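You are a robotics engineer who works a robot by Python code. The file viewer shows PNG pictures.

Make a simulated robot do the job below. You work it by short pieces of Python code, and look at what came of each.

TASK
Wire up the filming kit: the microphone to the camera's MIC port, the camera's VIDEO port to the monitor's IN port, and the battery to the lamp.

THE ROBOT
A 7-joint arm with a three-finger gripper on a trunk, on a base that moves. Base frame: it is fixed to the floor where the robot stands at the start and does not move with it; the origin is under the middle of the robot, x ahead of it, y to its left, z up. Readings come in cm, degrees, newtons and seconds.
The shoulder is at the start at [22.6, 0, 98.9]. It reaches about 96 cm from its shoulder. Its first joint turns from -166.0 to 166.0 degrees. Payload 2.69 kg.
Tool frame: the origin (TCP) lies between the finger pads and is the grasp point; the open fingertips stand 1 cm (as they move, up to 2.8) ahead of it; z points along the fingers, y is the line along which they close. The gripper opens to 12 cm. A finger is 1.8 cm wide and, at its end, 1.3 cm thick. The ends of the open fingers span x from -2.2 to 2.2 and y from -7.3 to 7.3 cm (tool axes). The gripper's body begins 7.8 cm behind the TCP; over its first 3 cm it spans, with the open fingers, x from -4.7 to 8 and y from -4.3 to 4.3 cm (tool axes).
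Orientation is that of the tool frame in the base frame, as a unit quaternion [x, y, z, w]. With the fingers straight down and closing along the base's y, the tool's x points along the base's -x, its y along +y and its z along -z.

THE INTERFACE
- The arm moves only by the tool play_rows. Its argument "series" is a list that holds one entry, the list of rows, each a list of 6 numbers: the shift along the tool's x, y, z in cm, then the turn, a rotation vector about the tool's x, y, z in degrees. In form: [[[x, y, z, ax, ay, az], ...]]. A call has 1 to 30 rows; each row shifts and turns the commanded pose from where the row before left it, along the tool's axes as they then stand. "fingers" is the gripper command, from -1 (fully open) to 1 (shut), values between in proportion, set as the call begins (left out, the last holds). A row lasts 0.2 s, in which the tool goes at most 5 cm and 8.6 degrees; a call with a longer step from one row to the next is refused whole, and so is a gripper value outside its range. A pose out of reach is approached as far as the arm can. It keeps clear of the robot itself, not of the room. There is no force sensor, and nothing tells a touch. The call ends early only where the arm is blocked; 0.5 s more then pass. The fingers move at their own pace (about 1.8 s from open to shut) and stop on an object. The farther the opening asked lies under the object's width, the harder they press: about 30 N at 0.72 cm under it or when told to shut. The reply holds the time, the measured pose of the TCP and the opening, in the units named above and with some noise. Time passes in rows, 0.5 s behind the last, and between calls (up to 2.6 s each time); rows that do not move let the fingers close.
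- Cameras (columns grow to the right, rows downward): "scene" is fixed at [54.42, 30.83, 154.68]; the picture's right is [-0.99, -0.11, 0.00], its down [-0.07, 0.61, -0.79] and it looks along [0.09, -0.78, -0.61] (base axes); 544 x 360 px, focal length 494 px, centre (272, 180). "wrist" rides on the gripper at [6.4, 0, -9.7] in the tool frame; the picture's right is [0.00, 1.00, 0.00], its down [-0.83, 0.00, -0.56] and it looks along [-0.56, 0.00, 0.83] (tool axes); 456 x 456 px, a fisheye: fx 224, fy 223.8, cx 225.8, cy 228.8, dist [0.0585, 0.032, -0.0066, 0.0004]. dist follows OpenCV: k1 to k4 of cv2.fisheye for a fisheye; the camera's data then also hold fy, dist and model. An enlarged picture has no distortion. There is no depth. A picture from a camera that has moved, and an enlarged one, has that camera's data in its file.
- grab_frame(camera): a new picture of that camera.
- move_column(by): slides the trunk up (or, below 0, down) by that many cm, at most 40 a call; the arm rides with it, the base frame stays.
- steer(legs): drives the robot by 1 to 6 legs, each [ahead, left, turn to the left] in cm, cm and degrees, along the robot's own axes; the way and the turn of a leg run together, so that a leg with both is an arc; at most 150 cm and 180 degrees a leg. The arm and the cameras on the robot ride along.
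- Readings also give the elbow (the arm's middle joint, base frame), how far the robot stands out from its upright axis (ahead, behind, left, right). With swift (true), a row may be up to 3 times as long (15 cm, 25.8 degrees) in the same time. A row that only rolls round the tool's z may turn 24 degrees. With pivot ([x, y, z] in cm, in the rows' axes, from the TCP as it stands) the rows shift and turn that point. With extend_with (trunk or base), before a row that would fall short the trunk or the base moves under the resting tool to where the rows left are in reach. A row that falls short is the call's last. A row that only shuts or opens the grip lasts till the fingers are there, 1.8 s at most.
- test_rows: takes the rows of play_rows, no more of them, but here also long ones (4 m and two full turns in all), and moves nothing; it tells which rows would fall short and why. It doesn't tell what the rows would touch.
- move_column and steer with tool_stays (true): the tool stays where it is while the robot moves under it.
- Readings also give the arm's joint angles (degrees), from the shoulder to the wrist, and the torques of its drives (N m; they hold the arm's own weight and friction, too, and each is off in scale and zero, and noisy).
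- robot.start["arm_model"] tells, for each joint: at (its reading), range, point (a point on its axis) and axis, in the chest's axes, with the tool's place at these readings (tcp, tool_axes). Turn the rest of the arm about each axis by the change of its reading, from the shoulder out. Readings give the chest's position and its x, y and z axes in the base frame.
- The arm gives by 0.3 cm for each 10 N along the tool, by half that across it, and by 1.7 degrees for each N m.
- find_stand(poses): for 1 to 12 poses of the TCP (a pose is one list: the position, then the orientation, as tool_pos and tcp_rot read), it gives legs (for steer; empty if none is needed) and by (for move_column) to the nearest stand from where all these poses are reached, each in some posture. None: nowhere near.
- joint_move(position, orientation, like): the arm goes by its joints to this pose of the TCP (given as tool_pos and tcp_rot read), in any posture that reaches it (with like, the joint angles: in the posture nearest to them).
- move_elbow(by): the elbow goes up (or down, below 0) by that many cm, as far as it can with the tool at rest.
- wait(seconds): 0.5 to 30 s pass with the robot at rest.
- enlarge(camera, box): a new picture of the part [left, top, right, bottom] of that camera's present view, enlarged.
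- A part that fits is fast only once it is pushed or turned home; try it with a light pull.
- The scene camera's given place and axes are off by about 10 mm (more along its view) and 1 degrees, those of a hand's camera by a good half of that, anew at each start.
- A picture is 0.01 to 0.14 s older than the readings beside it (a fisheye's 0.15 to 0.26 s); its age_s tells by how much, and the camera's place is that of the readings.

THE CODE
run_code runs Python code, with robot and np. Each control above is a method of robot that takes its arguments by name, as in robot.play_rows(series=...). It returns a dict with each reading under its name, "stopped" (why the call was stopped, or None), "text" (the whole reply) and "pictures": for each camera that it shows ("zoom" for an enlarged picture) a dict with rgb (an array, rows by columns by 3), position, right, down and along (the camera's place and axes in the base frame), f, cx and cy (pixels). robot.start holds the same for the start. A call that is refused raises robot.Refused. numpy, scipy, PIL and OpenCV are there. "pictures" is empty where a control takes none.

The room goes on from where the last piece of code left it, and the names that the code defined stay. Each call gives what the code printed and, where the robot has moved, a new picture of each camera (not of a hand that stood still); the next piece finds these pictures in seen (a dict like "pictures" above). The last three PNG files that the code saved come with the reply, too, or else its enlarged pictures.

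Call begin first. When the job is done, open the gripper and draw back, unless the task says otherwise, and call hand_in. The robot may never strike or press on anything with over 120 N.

Request:
begin()

```text
The code runs in /workdir/runs/start0.
time: 0.0
tool_pos: [31.28, -30.39, 107.21]
tcp_rot: [0.0, 1.0, 0.0, 0.0]
width: 12.01
joint angles: [2.4, 119.4, 52.6, 114.6, 46.1, 106.0, 46.3]
joint torques: [2.37, 10.59, -6.28, -4.28, -0.11, 0.04, 0.29]
elbow: [52.7, -4.13, 118.45]
trunk travel left (down, up): [-56.6, 4.7]
robot x, y, heading: [-0.0, 0.04, -0.0]
stands out: [60.6, 30.6, 30.6, 38.5]
chest position: [12.53, 0.02, 98.97]
chest axes: [[1.0, 0.0, 0.0], [0.0, 1.0, 0.0], [0.0, 0.0, 1.0]]
at 0 s; pictures: scene, wrist
```

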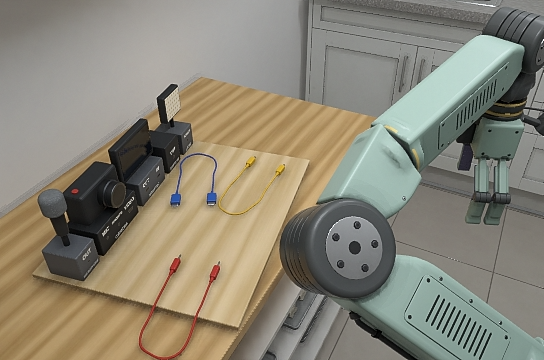

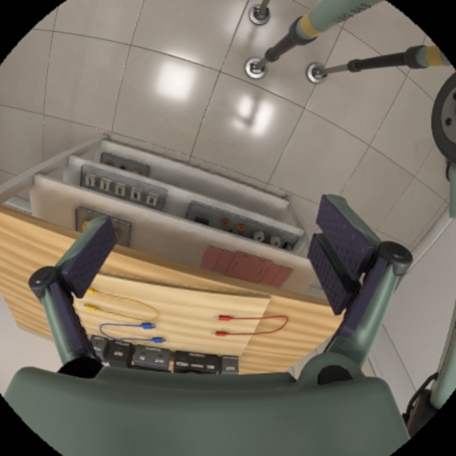

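```python
print(robot.start.keys())
print(robot.start['arm_model'])
print({k:v for k,v in robot.start['pictures']['scene'].items() if k!='rgb'})
print({k:v for k,v in robot.start['pictures']['wrist'].items() if k!='rgb'})
r=robot.enlarge(camera='scene',box=[20,160,170,300])
r=robot.enlarge(camera='scene',box=[95,70,225,200])
r=robot.enlarge(camera='scene',box=[130,130,310,360])
```

```text
dict_keys(['stopped', 'text', 'time', 'tool_pos', 'tcp_rot', 'width', 'joint angles', 'joint torques', 'elbow', 'trunk travel left (down, up)', 'robot x, y, heading', 'stands out', 'chest position', 'chest axes', 'pictures', 'arm_model'])
{'at': [2.42, 119.37, 52.62, 114.64, 46.09, 106.03, 46.34], 'range': [[-164.0, 164.0], [-66.0, 124.0], [-147.0, 147.0], [2.0, 147.0], [-164.0, 164.0], [-115.0, 115.0], [-172.0, 172.0]], 'point': [[10.0, 0.0, 10.0], [10.0, 0.0, 0.0], [19.4, -0.4, 5.3], [40.18, -4.08, 19.52], [34.83, -13.35, 25.06], [18.58, -30.37, 31.82], [18.58, -30.37, 24.82]], 'axis': [[0.0, 0.0, -1.0], [-0.0422, -0.9991, 0.0], [0.8707, -0.0368, 0.4905], [0.3638, -0.623, -0.6925], [-0.6639, -0.6949, 0.2764], [0.723, -0.6908, -0.0002], [-0.0003, -0.0001, -1.0]], 'slides': [False, False, False, False, False, False, False], 'tcp': [18.58, -30.37, 8.28], 'tool_axes': [[-1.0, 0.0005, 0.0003], [0.0005, 1.0, -0.0001], [-0.0003, -0.0001, -1.0]]}
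{'position': array([ 54.42,  30.83, 154.68]), 'right': array([-0.9941, -0.1088,  0.    ]), 'down': array([-0.0668,  0.6103, -0.7893]), 'along': array([ 0.0859, -0.7846, -0.614 ]), 'f': 494.5, 'cx': 272.0, 'cy': 180.0, 'age_s': 0.083}
{'position': array([ 24.85, -30.34, 116.84]), 'right': array([-5.e-03,  1.e+00,  4.e-04]), 'down': array([0.8319, 0.004 , 0.555 ]), 'along': array([ 0.5549,  0.0031, -0.8319]), 'f': 224.0, 'cx': 225.8, 'cy': 228.8, 'fy': 223.8, 'dist': array([ 0.0585,  0.032 , -0.0066,  0.0004]), 'model': 'fisheye', 'age_s': 0.201}
at 0 s; pictures: 002_zoom.png, 003_zoom.png, 004_zoom.png
```

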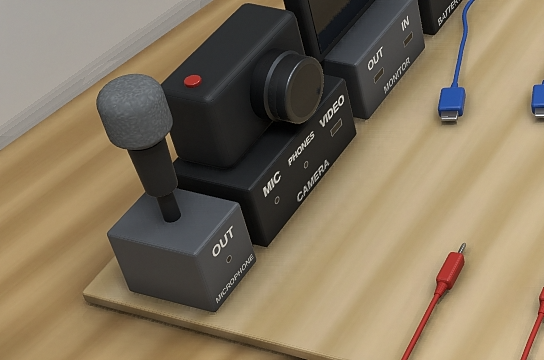

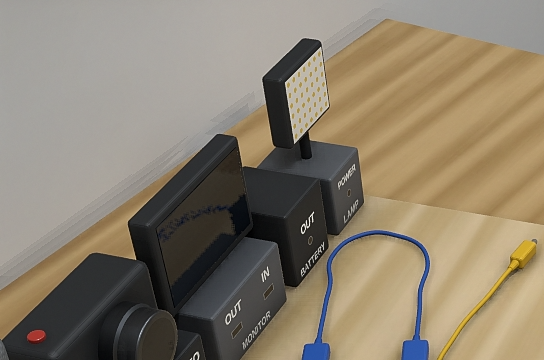

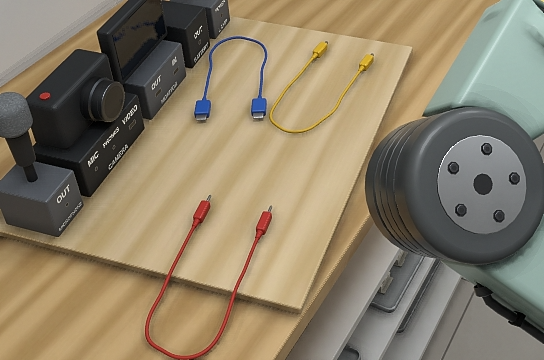

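```python
import cv2, numpy as np
from PIL import Image
from scipy.spatial.transform import Rotation as Rot
np.set_printoptions(precision=3,suppress=True,linewidth=150)
def ray(p,u,v):
    if p.get('model')=='fisheye':
        K=np.array([[p['f'],0,p['cx']],[0,p['fy'],p['cy']],[0,0,1]])
        xd=(u-p['cx'])/p['f']; yd=(v-p['cy'])/p['fy']
        td=np.hypot(xd,yd); k=p['dist']; t=td
        for _ in range(20):
            f=t*(1+k[0]*t**2+k[1]*t**4+k[2]*t**6+k[3]*t**8)-td
            df=1+3*k[0]*t**2+5*k[1]*t**4+7*k[2]*t**6+9*k[3]*t**8
            t-=f/df
        s=np.sin(t)/max(td,1e-9)
        d=xd*s*np.array(p['right'])+yd*s*np.array(p['down'])+np.cos(t)*np.array(p['along'])
    else:
        d=(u-p['cx'])/p['f']*np.array(p['right'])+(v-p['cy'])/p.get('fy',p['f'])*np.array(p['down'])+np.array(p['along'])
    return np.array(p['position'],float), d/np.linalg.norm(d)
def proj(p,X):
    d=np.array(X,float)-p['position']
    x,y,z=d@p['right'],d@p['down'],d@p['along']
    if p.get('model')=='fisheye':
        r=np.hypot(x,y); t=np.arctan2(r,z); k=p['dist']
        td=t*(1+k[0]*t**2+k[1]*t**4+k[2]*t**6+k[3]*t**8)
        return np.array([p['cx']+p['f']*td*x/r,p['cy']+p['fy']*td*y/r])
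    return np.array([p['cx']+p['f']*x/z,p['cy']+p.get('fy',p['f'])*y/z])
def tri(rays):
    A=np.zeros((3,3));b=np.zeros(3)
    for o,d in rays:
        M=np.eye(3)-np.outer(d,d);A+=M;b+=M@o
    X=np.linalg.solve(A,b)
    return X,[round(float(np.linalg.norm(np.cross(X-o,d))),3) for o,d in rays]
def onz(p,u,v,z):
    o,d=ray(p,u,v); return o+d*(z-o[2])/d[2]
S=robot.start['pictures']['scene'];W=robot.start['pictures']['wrist']
for n,a,b in [('redA',(176,264),(222,333.5)),('redB',(215,272),(224,318)),('blueA',(176,200),(158,340)),('blueB',(211,198),(148,326)),('yA',(251,161),(93,308)),('yB',(280,170),(93,292)),('corner',(239,326),(270,296))]:
    print(n,tri([ray(S,*a),ray(W,*b)]))
r=robot.enlarge(camera='wrist',box=[70,260,300,390])
print({k:(v if k!='rgb' else v.shape) for k,v in r['pictures']['zoom'].items()})
```

```text
redA (array([ 79.481, -30.867,  85.188]), [0.331, 0.331])
redB (array([ 71.983, -30.19 ,  84.923]), [0.543, 0.543])
blueA (array([ 84.39 , -49.355,  85.248]), [0.519, 0.519])
blueB (array([ 76.845, -50.572,  85.347]), [0.408, 0.408])
yA (array([ 69.869, -64.102,  86.058]), [0.28, 0.28])
yB (array([ 62.611, -60.709,  86.521]), [0.31, 0.31])
corner (array([ 65.733, -19.643,  83.436]), [0.25, 0.25])
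{'position': array([ 24.85, -30.34, 116.84]), 'right': array([-0.005,  1.   ,  0.   ]), 'down': array([0.832, 0.004, 0.555]), 'along': array([ 0.555,  0.003, -0.832]), 'f': 340.9, 'cx': 320.5, 'cy': 37.6, 'age_s': 0.201, 'rgb': (456, 456, 3)}
at 0 s; pictures: 005_zoom.png
```

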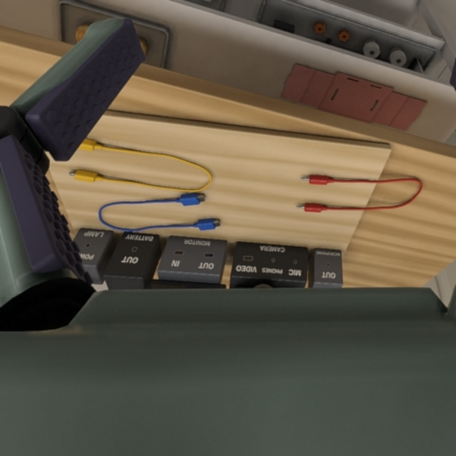

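```python
for a in [(256,68),(316,72),(260,14),(445,120),(106,133),(288,198),(310,250)]:
    print(a,onz(W,*a,0))
for a in [(0,208),(150,258),(330,305)]:
    print('table edge',a,onz(W,*a,83))
for a in [(239,326),(308,160),(32,274)]:
    print('board',a,onz(S,*a,84.5))
for a in [(225,359),(280,265),(375,118),(202,77),(0,218)]:
    print('table',a,onz(S,*a,83))
Image.fromarray(W['rgb']).resize((1000,1000),Image.LANCZOS).save('w.png')
Image.fromarray(S['rgb']).resize((1360,900),Image.LANCZOS).save('s.png')
```

```text
(256, 68) [ 12.031 -16.206   0.   ]
(316, 72) [11.249 13.301  0.   ]
(260, 14) [-13.496 -15.113   0.   ]
(445, 120) [ 21.321 105.027   0.   ]
(106, 133) [ 40.843 -94.917   0.   ]
(288, 198) [80.805  6.588  0.   ]
(310, 250) [120.36  29.12  -0.  ]
table edge (0, 208) [ 41.96  -81.723  83.   ]
table edge (150, 258) [ 54.768 -45.867  83.   ]
table edge (330, 305) [71.65  -2.406 83.   ]
board (239, 326) [ 65.4   -18.646  84.5  ]
board (308, 160) [ 56.377 -67.699  84.5  ]
board (32, 274) [105.461 -25.732  84.5  ]
table (225, 359) [ 66.865 -13.255  83.   ]
table (280, 265) [ 59.998 -34.327  83.   ]
table (375, 118) [ 38.723 -92.169  83.   ]
table (202, 77) [  92.769 -112.072   83.   ]
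table (0, 218) [121.098 -41.19   83.   ]
at 0 s; pictures: w.png, s.png
```

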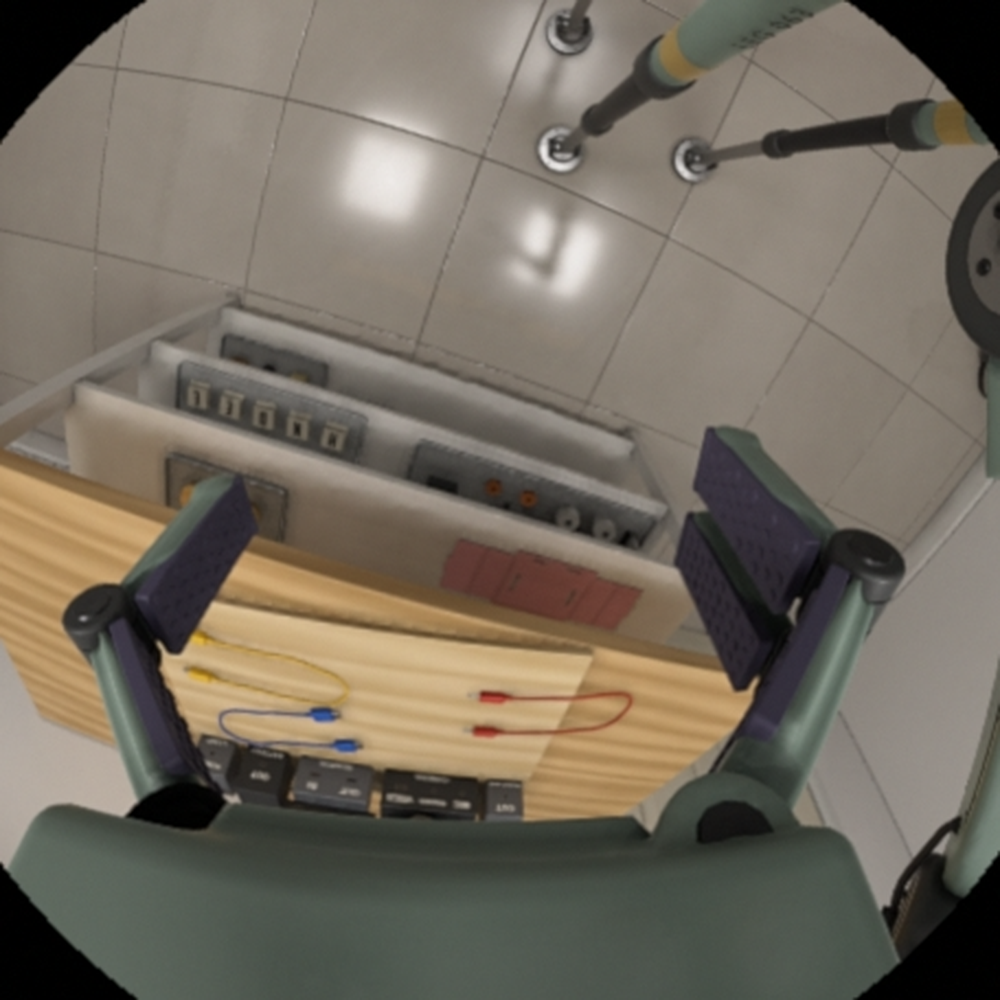

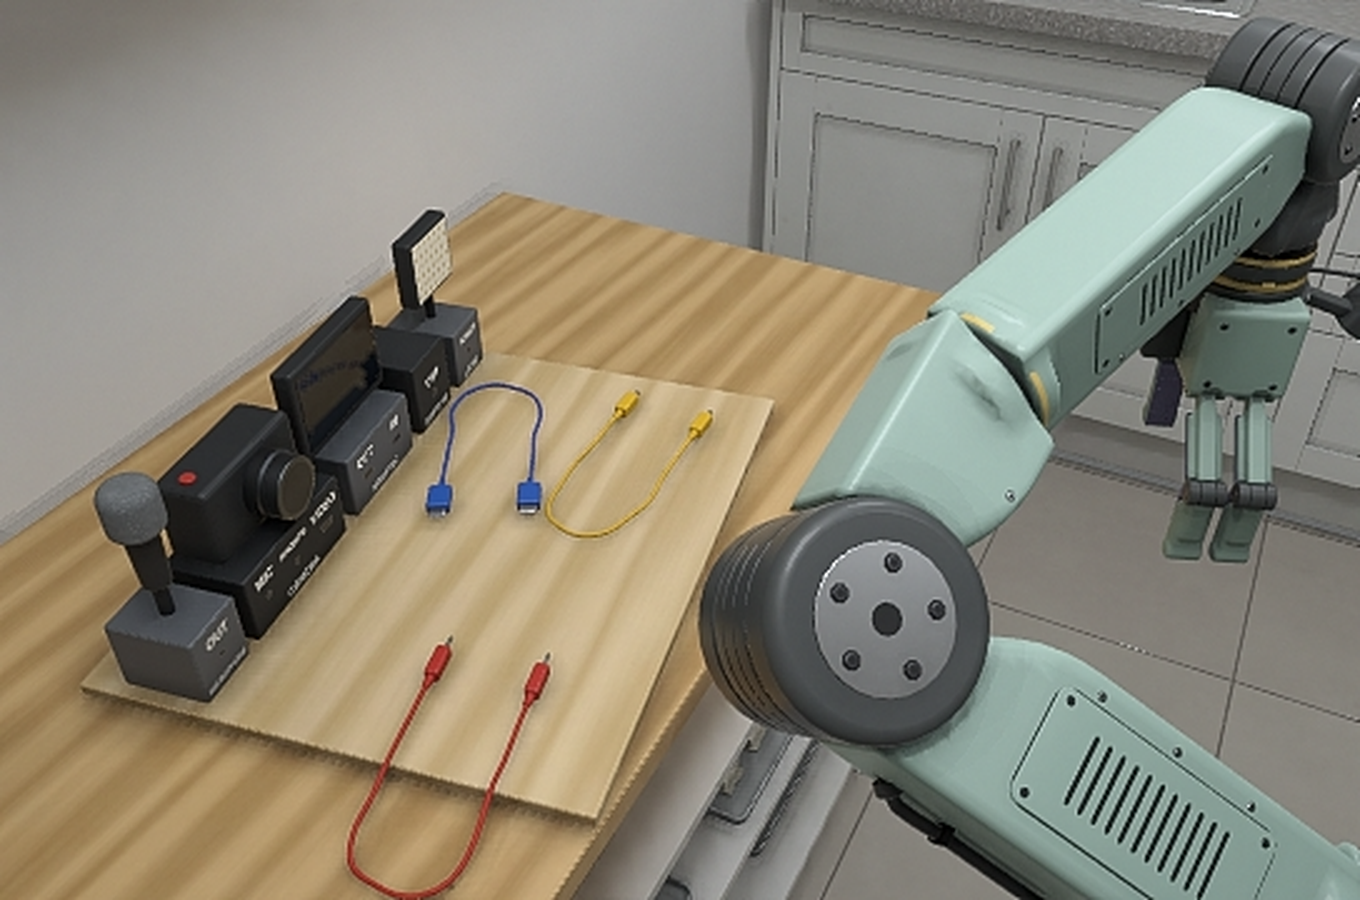

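```python
r=robot.steer(legs=[[0,-35,0],[0,0,-10]])
print(r['text'])
```

```text
time: 4.2
tool_pos: [25.19, -71.29, 107.18]
tcp_rot: [0.089, 0.996, 0.001, 0.0]
width: 12.01
joint angles: [2.4, 119.4, 52.6, 114.6, 46.1, 106.1, 46.3]
joint torques: [2.36, 10.09, -6.33, -3.99, 0.0, -0.11, 0.31]
elbow: [50.94, -49.57, 118.22]
trunk travel left (down, up): [-56.6, 4.7]
robot x, y, heading: [-0.17, -35.86, -10.3]
stands out: [60.6, 30.6, 30.6, 38.5]
chest position: [12.41, -38.07, 98.97]
chest axes: [[0.9841, -0.1775, 0.0], [0.1775, 0.9841, -0.0001], [0.0, 0.0001, 1.0]]
at 4 s; pictures: scene, wrist
```

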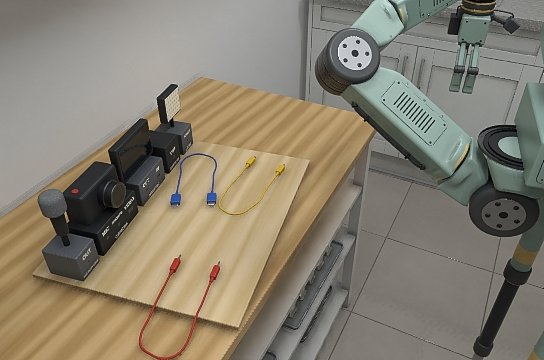

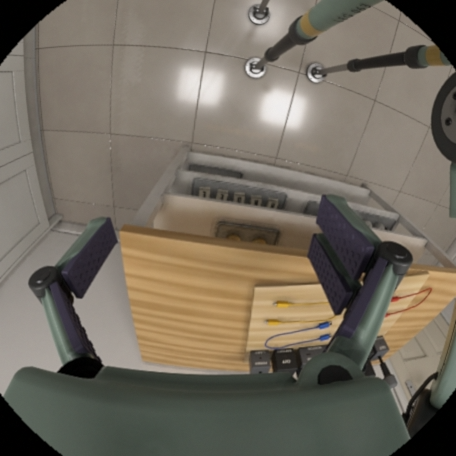

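```python
last=r
def cur():
    return np.array(last['tool_pos'],float), Rot.from_quat(last['tcp_rot'])
def ori(yaw,tilt=0,flip=False,roll=0):
    # yaw: heading of "forward"; tilt: fingers lean forward; flip: camera on the forward side
    R=Rot.from_euler('z',yaw,degrees=True)*Rot.from_euler('x',roll,degrees=True)*Rot.from_euler('y',-tilt,degrees=True)*Rot.from_quat([0,1,0,0])
    if flip: R=R*Rot.from_euler('z',180,degrees=True)
    return R
def mkrows(p0,R0,p1,R1,step=3.0,astep=6.0):
    p1=np.array(p1,float)
    rv=(R0.inv()*R1).as_rotvec()
    n=int(max(1,np.ceil(np.linalg.norm(p1-p0)/step),np.ceil(np.degrees(np.linalg.norm(rv))/astep)))
    rows=[]
    for i in range(n):
        Ri=R0*Rot.from_rotvec(rv*i/n)
        rows.append([float(x) for x in list(Ri.inv().apply((p1-p0)/n))+list(np.degrees(rv/n))])
    return rows
def play(rows,**kw):
    global last
    for i in range(0,len(rows),30):
        last=robot.play_rows(series=[rows[i:i+30]],**kw)
        if last['stopped']:
            print('STOPPED',last['stopped']);break
    return last
def go(p,R=None,step=3.0,astep=6.0,**kw):
    p0,R0=cur()
    if R is None:R=R0
    play(mkrows(p0,R0,p,R,step,astep),**kw)
    p1,R1=cur()
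    print('at',p1,'err',p1-np.array(p),'rot err',np.degrees((R1*R.inv()).as_rotvec()),'w',last['width'])
    return last
def test(p,R):
    p0,R0=cur()
    rows=mkrows(p0,R0,p,R,5,8)[:30]
    return robot.test_rows(series=[rows])['text']
print(ori(-10,20).as_matrix())
print(test([62,-46,112],ori(-10,0)))
Rb=Rot.from_euler('z',-10,degrees=True)
for fl,t in [(False,0),(False,25),(True,45),(True,20)]:
    poses=[list(p)+list(ori(-10,t,fl).as_quat()) for p in [(93,-28,88),(86,-72,88)]]
    print(fl,t,robot.find_stand(poses=poses)['text'])
```

```text
[[-0.925  0.174  0.337]
 [ 0.163  0.985 -0.059]
 [-0.342  0.    -0.94 ]]
every row is in reach
False 0 legs: [[22.5, 0.0, 0.0]]
by: 0.0
False 25 legs: [[7.5, 0.0, 0.0]]
by: 0.0
True 45 legs: []
by: 0.0
True 20 legs: [[7.5, 0.0, 0.0]]
by: 0.0
at 4 s; pictures: scene, wrist
```

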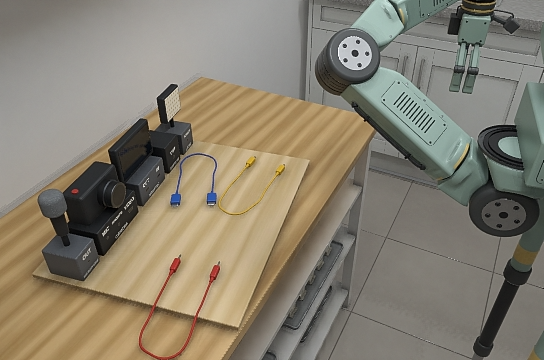

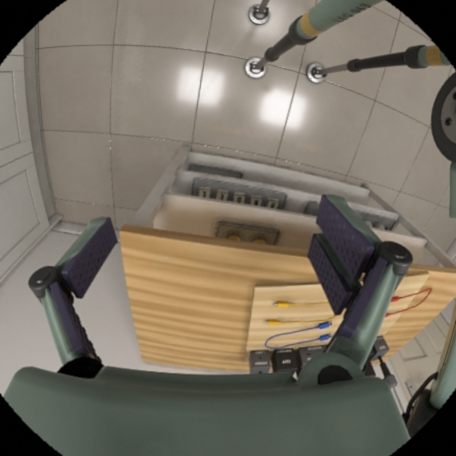

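```python
go([62,-46,105],ori(-10,0))
print(last['text'])
```

```text
at [ 62.04 -45.99 105.06] err [0.04 0.01 0.06] rot err [ 0.     0.    -0.327] w 12.01
time: 7.7
tool_pos: [62.04, -45.99, 105.06]
tcp_rot: [0.09, 0.996, 0.0, 0.0]
width: 12.01
joint angles: [-59.4, 111.9, 60.4, 103.4, 59.6, 111.1, 124.3]
joint torques: [1.51, 13.46, -7.4, -2.22, 0.11, -0.03, 0.31]
elbow: [45.84, -17.32, 114.03]
joints allow a turn about the tool's z of: [50.0, -300.0]
trunk travel left (down, up): [-56.6, 4.7]
robot x, y, heading: [-0.18, -35.87, -10.3]
stands out: [68.0, 30.6, 33.3, 30.6]
chest position: [12.39, -38.1, 98.95]
chest axes: [[0.9841, -0.1777, 0.0003], [0.1777, 0.9841, 0.0001], [-0.0003, -0.0001, 1.0]]
at 8 s; pictures: scene, wrist
```

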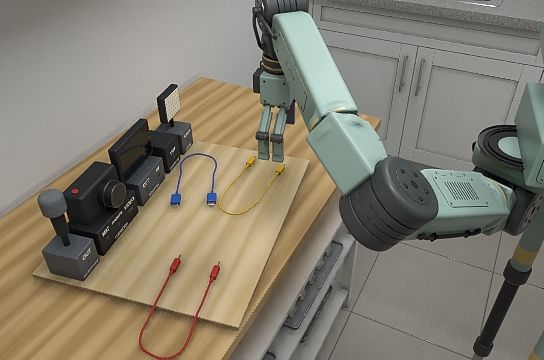

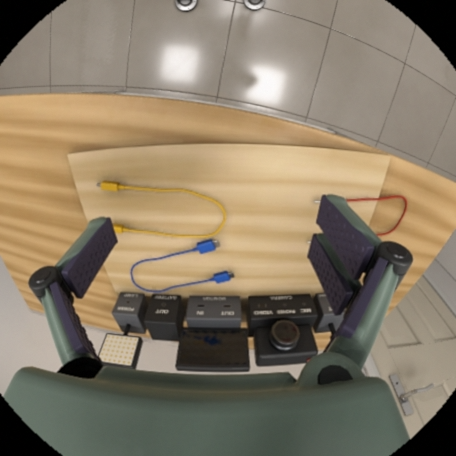

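```python
last=robot.steer(legs=[[14,-3,0]],tool_stays=True)
print(last['text'])
go([78,-50,97],ori(-10,15))
print(last['text'])
```

```text
time: 11.2
tool_pos: [62.12, -45.8, 104.97]
tcp_rot: [0.088, 0.996, 0.0, 0.001]
width: 12.01
joint angles: [-76.7, 107.8, 44.5, 124.5, 46.4, 112.7, 115.6]
joint torques: [2.5, 11.07, -5.56, -3.42, -0.07, 0.02, 0.32]
elbow: [51.05, -15.27, 112.09]
trunk travel left (down, up): [-56.7, 4.7]
robot x, y, heading: [12.93, -41.13, -10.2]
stands out: [53.7, 30.6, 38.7, 30.6]
chest position: [25.66, -43.49, 98.99]
chest axes: [[0.9846, -0.1747, 0.0002], [0.1747, 0.9846, 0.0001], [-0.0002, -0.0001, 1.0]]
at [ 77.92 -49.88  96.87] err [-0.08  0.12 -0.13] rot err [ 0.195 -0.009 -0.269] w 12.01
time: 13.1
tool_pos: [77.92, -49.88, 96.87]
tcp_rot: [0.089, 0.988, -0.01, 0.13]
width: 12.01
joint angles: [-68.2, 105.5, 64.6, 120.1, 76.0, 94.9, 123.7]
joint torques: [1.93, 12.46, -8.29, -2.19, 0.52, -0.43, 0.29]
elbow: [56.1, -17.76, 109.92]
joints allow a turn about the tool's z of: [50.0, -110.0]
trunk travel left (down, up): [-56.7, 4.7]
robot x, y, heading: [12.94, -41.13, -10.2]
stands out: [67.6, 30.6, 37.5, 30.6]
chest position: [25.67, -43.48, 98.95]
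chest axes: [[0.9846, -0.1747, 0.0002], [0.1747, 0.9846, -0.0001], [-0.0002, 0.0001, 1.0]]
at 13 s; pictures: scene, wrist
```

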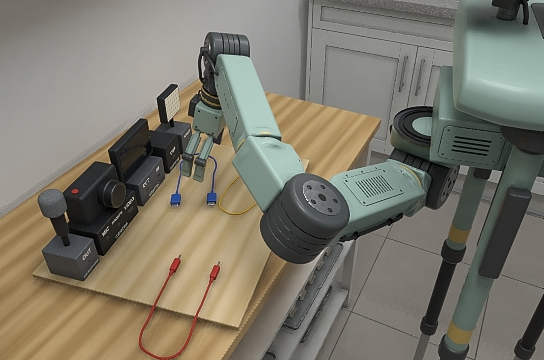

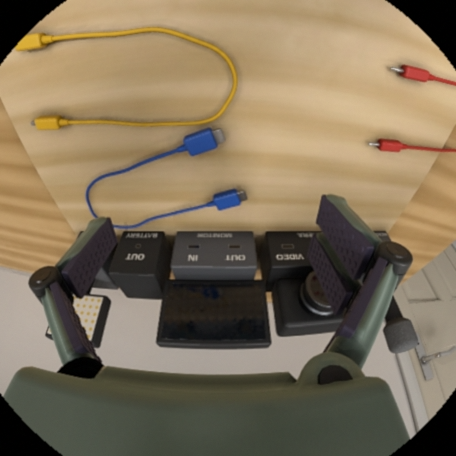

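```python
Z={}
def zoom(name,c,half=38,cam='wrist',scale=2,rot=False,save=True):
    box=[int(round(c[0]-half)),int(round(c[1]-half)),int(round(c[0]+half)),int(round(c[1]+half))]
    r=robot.enlarge(camera=cam,box=box)
    p=r['pictures']['zoom']; p['tool_pos']=np.array(last['tool_pos']); p['tcp_rot']=np.array(last['tcp_rot'])
    Z[name]=p
    if save:
        im=Image.fromarray(p['rgb']); im=im.resize((im.width*scale,im.height*scale),Image.BICUBIC)
        if rot: im=im.rotate(180)
        im.save(name+'.png')
    return p
p=zoom('a1',(214,250),40);print({k:(v if k!='rgb' else v.shape) for k,v in p.items()})
p=zoom('a2',(215,170),48);print({k:(v if k!='rgb' else v.shape) for k,v in p.items()})
p=zoom('a3',(285,250),38);print({k:(v if k!='rgb' else v.shape) for k,v in p.items()})
```

```text
{'position': array([ 69.4 , -48.32, 104.54]), 'right': array([0.172, 0.985, 0.001]), 'down': array([ 0.649, -0.115,  0.752]), 'along': array([ 0.741, -0.129, -0.659]), 'f': 1236.5, 'cx': 296.4, 'cy': 105.6, 'age_s': 0.194, 'rgb': (456, 456, 3), 'tool_pos': array([ 77.92, -49.88,  96.87]), 'tcp_rot': array([ 0.089,  0.988, -0.01 ,  0.13 ])}
{'position': array([ 69.4 , -48.32, 104.54]), 'right': array([0.172, 0.985, 0.001]), 'down': array([ 0.649, -0.115,  0.752]), 'along': array([ 0.741, -0.129, -0.659]), 'f': 969.0, 'cx': 279.7, 'cy': 502.5, 'age_s': 0.194, 'rgb': (456, 456, 3), 'tool_pos': array([ 77.92, -49.88,  96.87]), 'tcp_rot': array([ 0.089,  0.988, -0.01 ,  0.13 ])}
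{'position': array([ 69.4 , -48.32, 104.54]), 'right': array([0.172, 0.985, 0.001]), 'down': array([ 0.649, -0.115,  0.752]), 'along': array([ 0.741, -0.129, -0.659]), 'f': 1229.2, 'cx': -117.4, 'cy': 101.6, 'age_s': 0.194, 'rgb': (456, 456, 3), 'tool_pos': array([ 77.92, -49.88,  96.87]), 'tcp_rot': array([ 0.089,  0.988, -0.01 ,  0.13 ])}
at 13 s; pictures: a1.png, a2.png, a3.png
```

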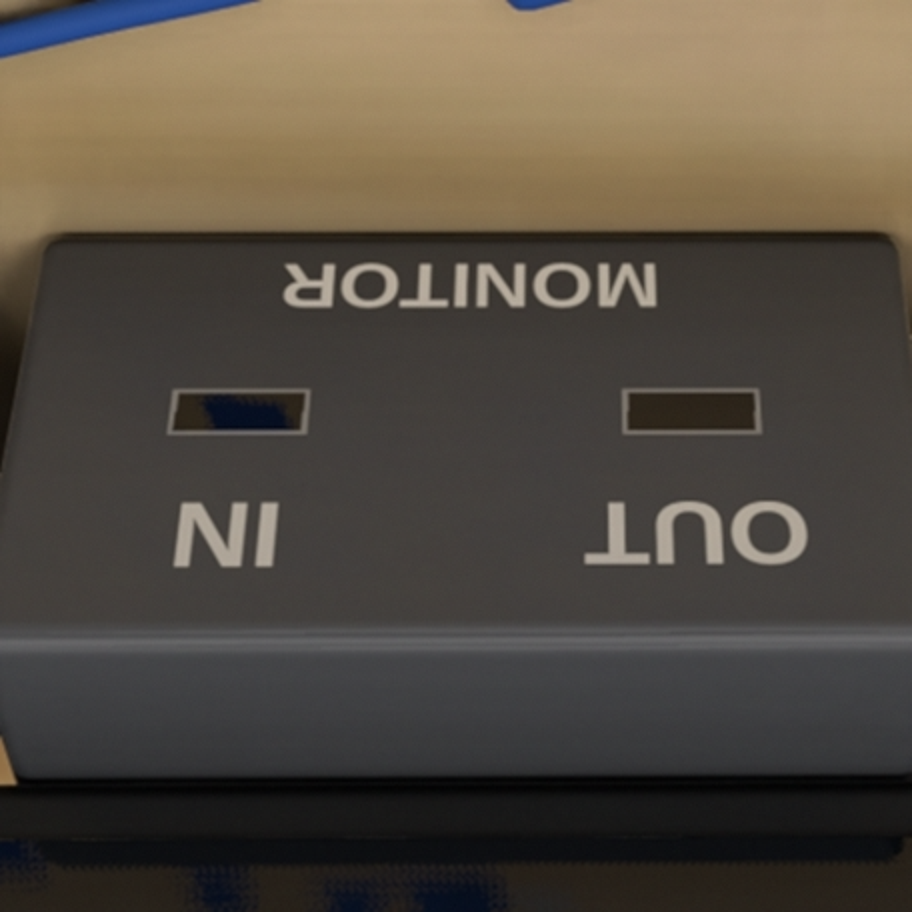

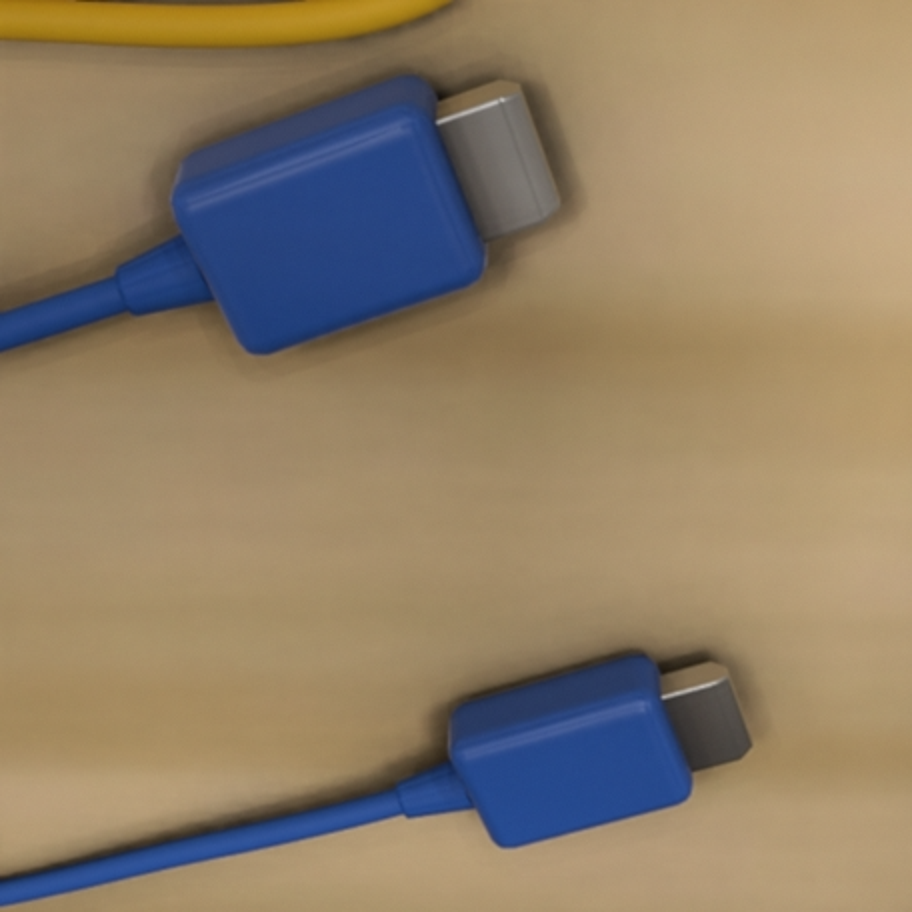

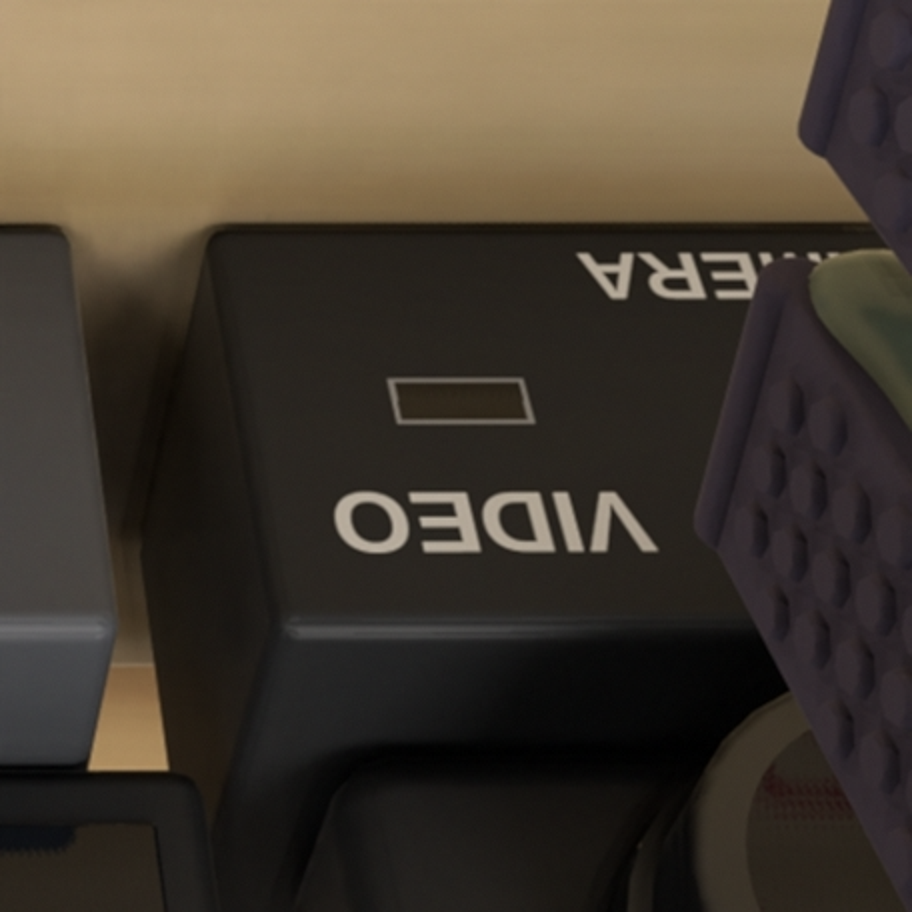

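```python
for i in range(5):
    r=robot.grab_frame(camera='wrist'); p=r['pictures']['wrist']
    print(r.get('time'),r.get('tool_pos'),r.get('tcp_rot'),p['position'],p['right'],p['along'],r.get('joint angles'))
print(r['text'])
for i in range(4):
    r=robot.wait(seconds=0.5); print(r['time'],r['tool_pos'],r['tcp_rot'],r['joint angles'],r['chest position'])
p=zoom('a1',(55,122),30)
p=zoom('a2',(392,145),30)
p=zoom('a3',(135,250),38)
```

```text
None None None [ 69.4  -48.32 104.54] [0.172 0.985 0.001] [ 0.741 -0.129 -0.659] None
None None None [ 69.4  -48.32 104.54] [0.172 0.985 0.001] [ 0.741 -0.129 -0.659] None
None None None [ 69.4  -48.32 104.54] [0.172 0.985 0.001] [ 0.741 -0.129 -0.659] None
None None None [ 69.4  -48.32 104.54] [0.172 0.985 0.001] [ 0.741 -0.129 -0.659] None
None None None [ 69.4  -48.32 104.54] [0.172 0.985 0.001] [ 0.741 -0.129 -0.659] None
taken
13.6 [77.95, -49.89, 96.83] [0.087, 0.988, -0.011, 0.131] [-68.3, 105.5, 64.6, 120.2, 76.2, 94.8, 123.6] [25.69, -43.49, 98.95]
14.1 [77.94, -49.89, 96.83] [0.087, 0.988, -0.011, 0.131] [-68.3, 105.5, 64.6, 120.2, 76.2, 94.8, 123.6] [25.69, -43.49, 98.95]
14.6 [77.95, -49.89, 96.83] [0.087, 0.988, -0.011, 0.131] [-68.3, 105.5, 64.6, 120.2, 76.2, 94.8, 123.6] [25.69, -43.49, 98.95]
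15.1 [77.95, -49.89, 96.83] [0.087, 0.988, -0.011, 0.131] [-68.3, 105.5, 64.6, 120.2, 76.2, 94.8, 123.6] [25.69, -43.49, 98.95]
at 15 s; pictures: scene, wrist, a1.png, a2.png, a3.png
```

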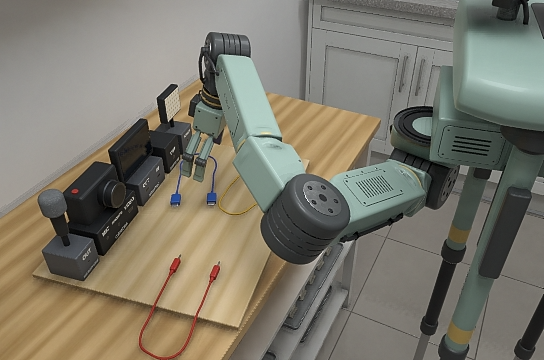

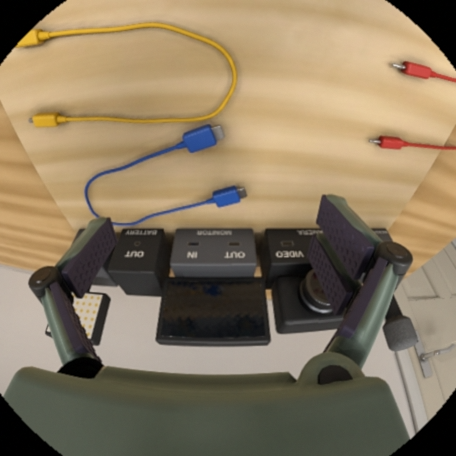

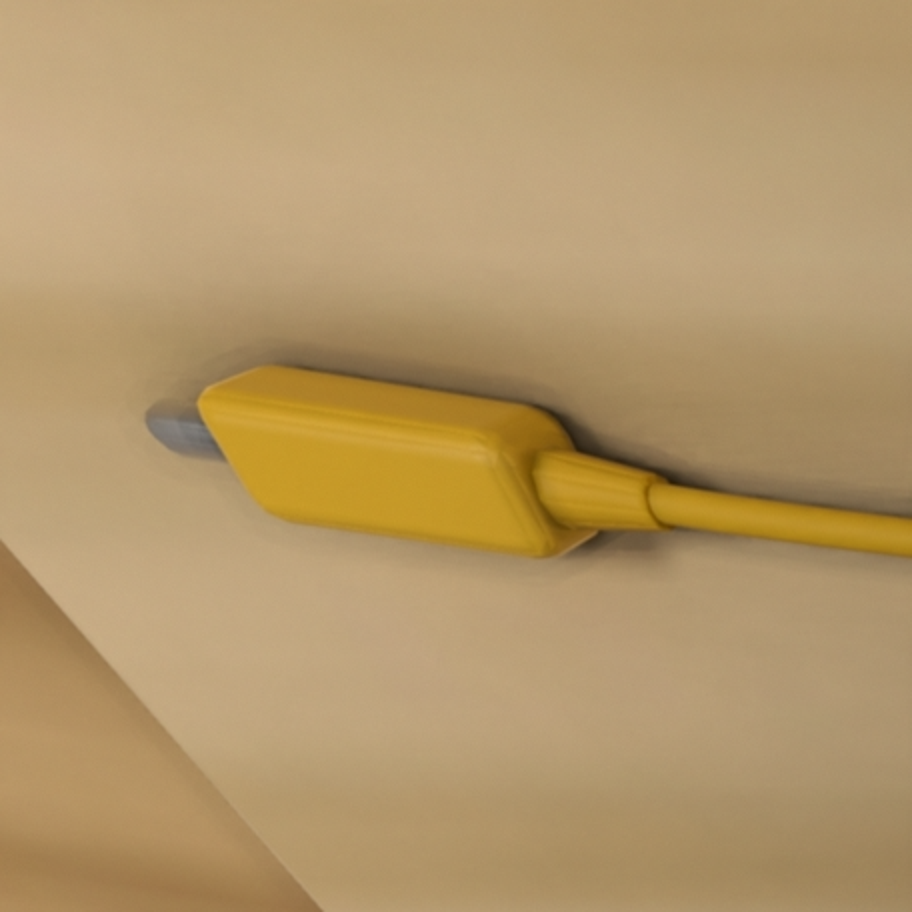

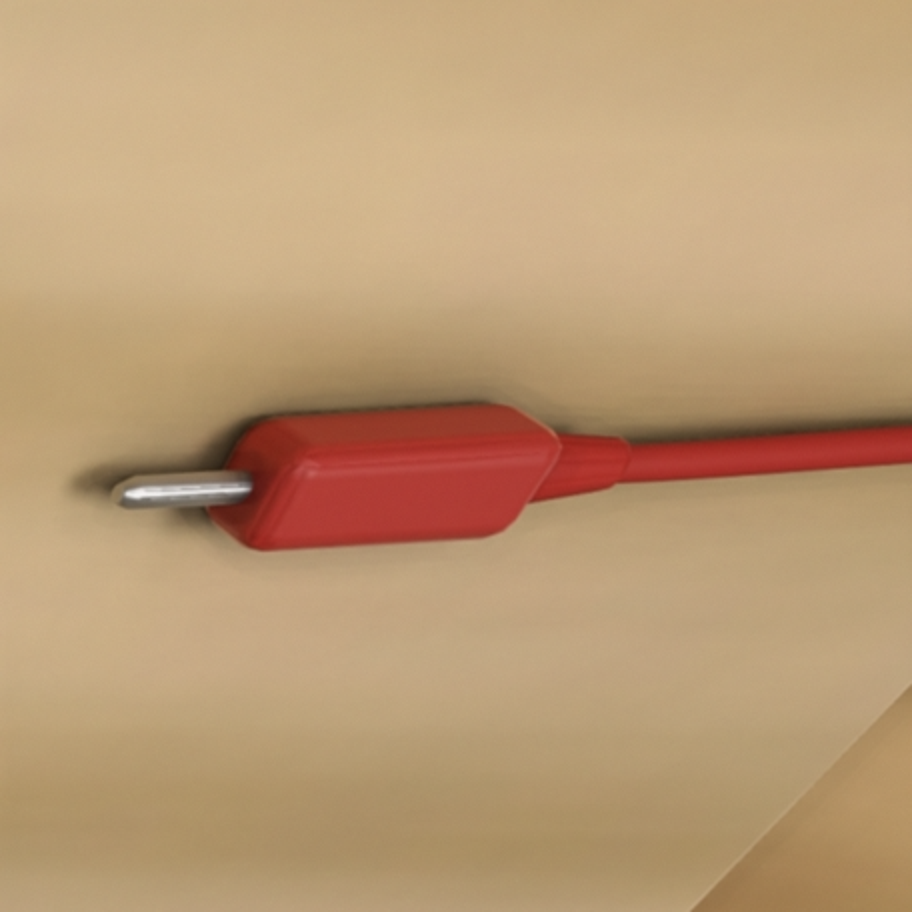

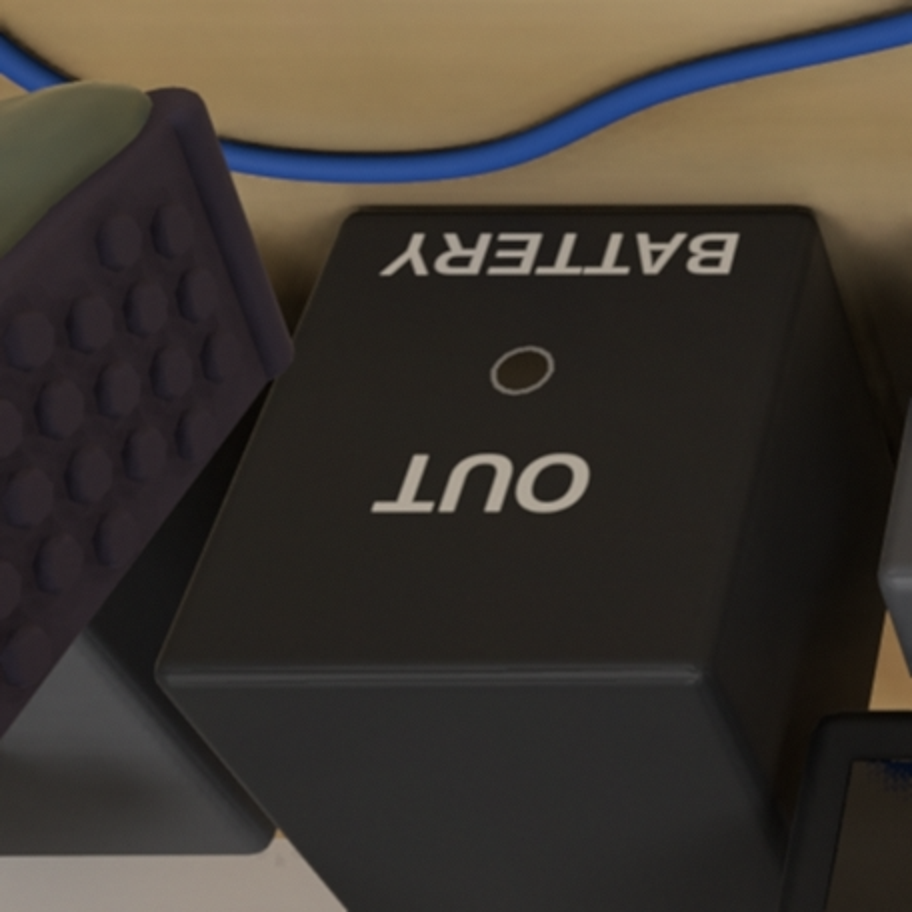

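```python
import pickle
last=r
def camR(p): 
    M=np.array([p['right'],p['down'],p['along']]).T
    U,s,Vt=np.linalg.svd(M); return U@Vt
# nominal camera in tool
a=np.arctan2(0.555,0.8319)
Rct=np.array([[0,1,0],[-np.cos(a),0,-np.sin(a)],[-np.sin(a),0,np.cos(a)]]).T
pw=robot.grab_frame(camera='wrist')['pictures']['wrist']
p0,R0=cur()
print(R0.inv().apply(pw['position']-p0), (R0.inv().as_matrix()@camR(pw)).T)
# rough port positions
print(tri([ray(S,159,170),ray(pw,194,243)]), tri([ray(S,147,180),ray(pw,235,243)]), tri([ray(S,113,195),ray(pw,288,244)]), tri([ray(S,169,155),ray(pw,138,243)]))
zs=robot.enlarge(camera='scene',box=[20,160,170,300])['pictures']['zoom']
print(tri([ray(zs,336,127),ray(pw,288,244)]),tri([ray(zs,378,76),ray(pw,235,243)]),tri([ray(zs,408,39),ray(pw,194,243)]))
for a_ in [(229,259),(277,200),(306,165),(336,127),(378,76),(408,39)]:
    print(onz(zs,*a_,87.5))
```

```text
[ 6.318 -0.112 -9.525] [[ 0.001  1.    -0.001]
 [-0.831  0.001 -0.556]
 [-0.556  0.001  0.831]]
(array([ 89.808, -55.888,  87.771]), [0.238, 0.238]) (array([ 90.883, -51.158,  88.039]), [0.141, 0.141]) (array([ 95.5  , -44.7  ,  87.277]), [1.468, 1.468]) (array([ 89.886, -63.868,  86.561]), [0.396, 0.396])
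(array([ 92.993, -44.133,  86.455]), [0.803, 0.803]) (array([ 91.54 , -50.94 ,  86.474]), [0.77, 0.77]) (array([ 90.26 , -55.921,  86.816]), [0.753, 0.753])
[ 94.457 -27.476  87.5  ]
[ 93.258 -33.583  87.5  ]
[ 92.446 -37.52   87.5  ]
[ 91.623 -42.073  87.5  ]
[ 90.275 -48.737  87.5  ]
[ 89.25  -54.003  87.5  ]
at 15 s; pictures: 036_zoom.png
```

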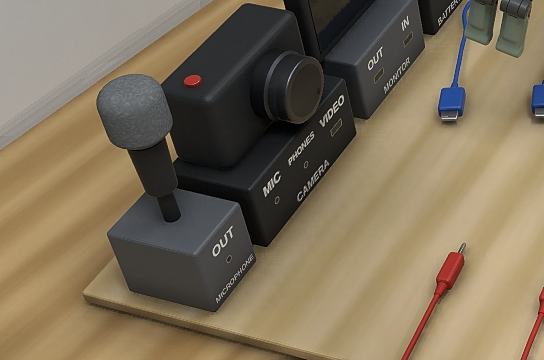

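```python
print(pw['position'],p0, seen['wrist']['position'])
def settle(t=0.5):
    global last
    last=robot.wait(seconds=t); return last
VIEWS=[]
TG={'mic':(95.6,-29.3,86.6),'camA':(94.2,-37.5,86.6),'camB':(93,-44,86.6),'mon':(90.9,-53.4,86.6),'bat':(89.2,-63.8,86.6),'lamp':(88,-71,86.6)}
def view(targets,half=38):
    settle()
    pw=robot.grab_frame(camera='wrist')['pictures']['wrist']
    p0,R0=cur()
    V={'full':pw,'p':p0,'R':R0,'q':np.array(last['joint angles']),'z':{}}
    for k in targets:
        c=proj(pw,TG[k])
        if np.hypot(*(c-228))>175: continue
        V['z'][k]=zoom('tmp',c,half,save=False)
    VIEWS.append(V)
    print(len(VIEWS)-1,'cam in tool',R0.inv().apply(pw['position']-p0),np.degrees(Rot.from_matrix(Rct.T@R0.inv().as_matrix()@camR(pw)).as_rotvec()),V['q'],list(V['z']))
    return V
view(TG)
for p,R in [((80,-58,94),ori(-10,15)),((82,-44,94),ori(-35,10)),((80,-58,95),ori(20,10)),((82,-42,95),ori(-10,0)),((84,-34,94),ori(-10,20))]:
    go(p,R); view(TG)
```

```text
[ 69.48 -48.51 104.38] [ 77.95 -49.89  96.83] [ 69.48 -48.51 104.38]
0 cam in tool [ 6.318 -0.112 -9.525] [-0.078  0.084 -0.04 ] [-68.3 105.5  64.6 120.2  76.2  94.8 123.6] ['mic', 'camA', 'camB', 'mon', 'bat', 'lamp']
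at [ 80.2  -58.06  94.25] err [ 0.2  -0.06  0.25] rot err [ 0.268 -0.129 -0.027] w 12.01
1 cam in tool [ 6.389 -0.17  -9.524] [-0.032  0.068  0.019] [-55.  107.5  72.1 115.9  80.   91.2 115.8] ['camA', 'camB', 'mon', 'bat', 'lamp']
at [ 81.78 -43.88  94.04] err [-0.22  0.12  0.04] rot err [-0.395  0.138 -0.196] w 12.01
2 cam in tool [ 6.407 -0.018 -9.555] [-0.038  0.137 -0.109] [-70.8  98.5  67.9 110.7  76.7  97.6 161.5] ['camA', 'camB', 'mon', 'bat', 'lamp']
at [ 80.1  -58.09  94.81] err [ 0.1  -0.09 -0.19] rot err [0.021 0.331 0.241] w 12.01
3 cam in tool [ 6.409 -0.031 -9.564] [-0.122  0.189 -0.343] [-51.  112.5  76.  109.8  73.9  95.   88. ] ['mic', 'camA', 'camB', 'mon', 'bat', 'lamp']
at [ 82.   -41.98  94.96] err [ 0.    0.02 -0.04] rot err [-0.134 -0.218 -0.098] w 12.01
4 cam in tool [ 6.361 -0.013 -9.814] [ 0.153  0.1   -0.268] [-68.1 105.9  73.  102.8  70.8 102.5 140.9] ['mic', 'camA', 'camB', 'mon', 'bat']
at [ 84.13 -34.1   93.97] err [ 0.13 -0.1  -0.03] rot err [-0.138  0.349 -0.287] w 12.01
5 cam in tool [ 6.443 -0.1   -9.583] [ 0.03   0.165 -0.17 ] [-83.8  97.7  68.7 112.6  84.6  89.2 149.1] ['mic', 'camA', 'camB', 'mon']
at 26 s; pictures: scene, wrist, 082_zoom.png, 083_zoom.png, 084_zoom.png
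```

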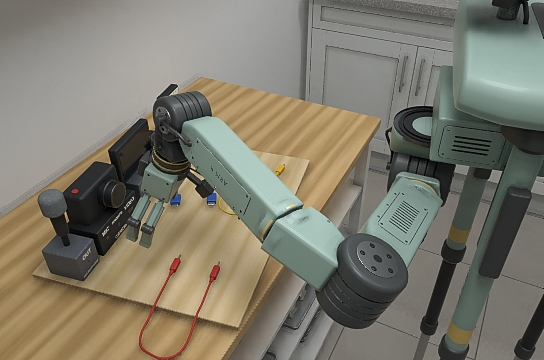

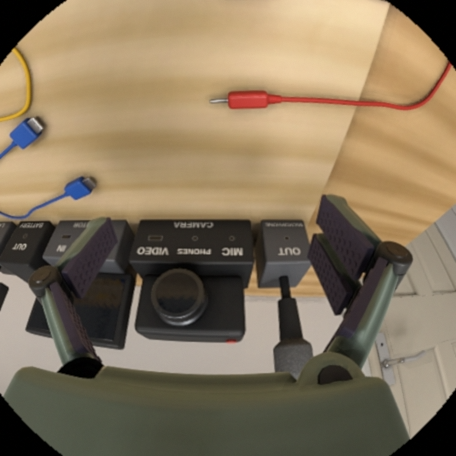

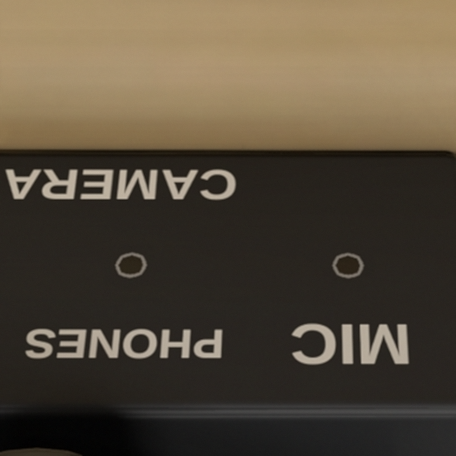

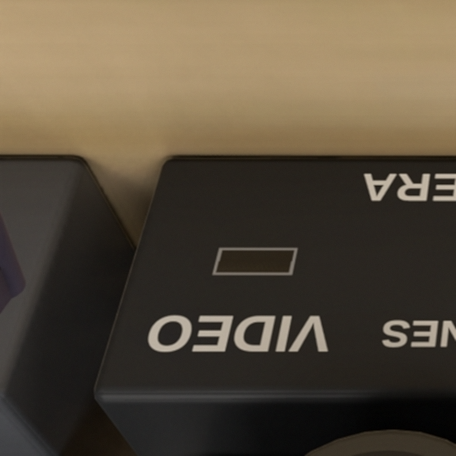

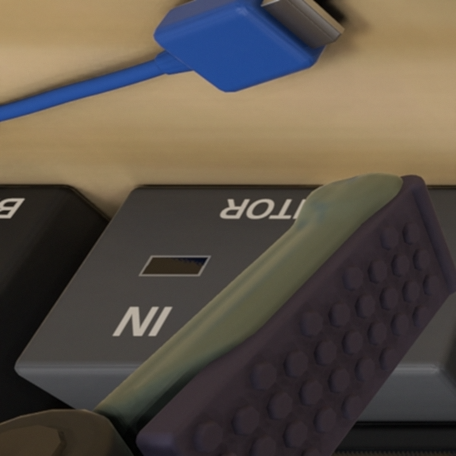

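```python
from scipy.optimize import least_squares
# board frame: origin at monitor front bottom, x forward (into the devices), y left, z up
BO=np.array([90.9,-53.4,84.0]); BR=Rot.from_euler('z',-10,degrees=True)
def toB(X): return BR.inv().apply(np.array(X,float)-BO)
def frB(X): return BR.apply(np.array(X,float))+BO
def Kof(z): return np.array([[z['f'],0,z['cx']],[0,z['f'],z['cy']],[0,0,1.]])
def camB(p):
    return toB(p['position']), BR.inv().as_matrix()@camR(p)
RES=0.02; Y0,Y1,H0,H1=30,-24,7.0,-1.0
def plane_H(z,C,Rm,y0=Y0,h0=H0,res=RES,x=0):
    # map pixel (i,j) -> board (x,y0-i*res,h0-j*res) -> image
    A=np.array([[0,0,x-C[0]],[-res,0,y0-C[1]],[0,-res,h0-C[2]]])
    return Kof(z)@Rm.T@A
def rect(z,C,Rm,y0=Y0,y1=Y1,h0=H0,h1=H1,res=RES):
    Hm=plane_H(z,C,Rm,y0,h0,res); sz=(int(round((y0-y1)/res)),int(round((h0-h1)/res)))
    im=cv2.warpPerspective(z['rgb'],Hm,sz,flags=cv2.INTER_LINEAR|cv2.WARP_INVERSE_MAP)
    m=cv2.warpPerspective(np.ones(z['rgb'].shape[:2],np.uint8),Hm,sz,flags=cv2.INTER_NEAREST|cv2.WARP_INVERSE_MAP)
    return im,cv2.erode(m,np.ones((3,3),np.uint8))
def mosaic(V,C,Rm):
    out=None
    for k,z in V['z'].items():
        im,m=rect(z,C,Rm)
        if out is None: out=np.zeros_like(im)
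        out[m>0]=im[m>0]
    return out
ims=[mosaic(V,*camB(V['full'])) for V in VIEWS]
Image.fromarray(np.vstack(ims)).resize((1620,1440),Image.LANCZOS).save('m.png')
```

```text
at 26 s; pictures: m.png
```

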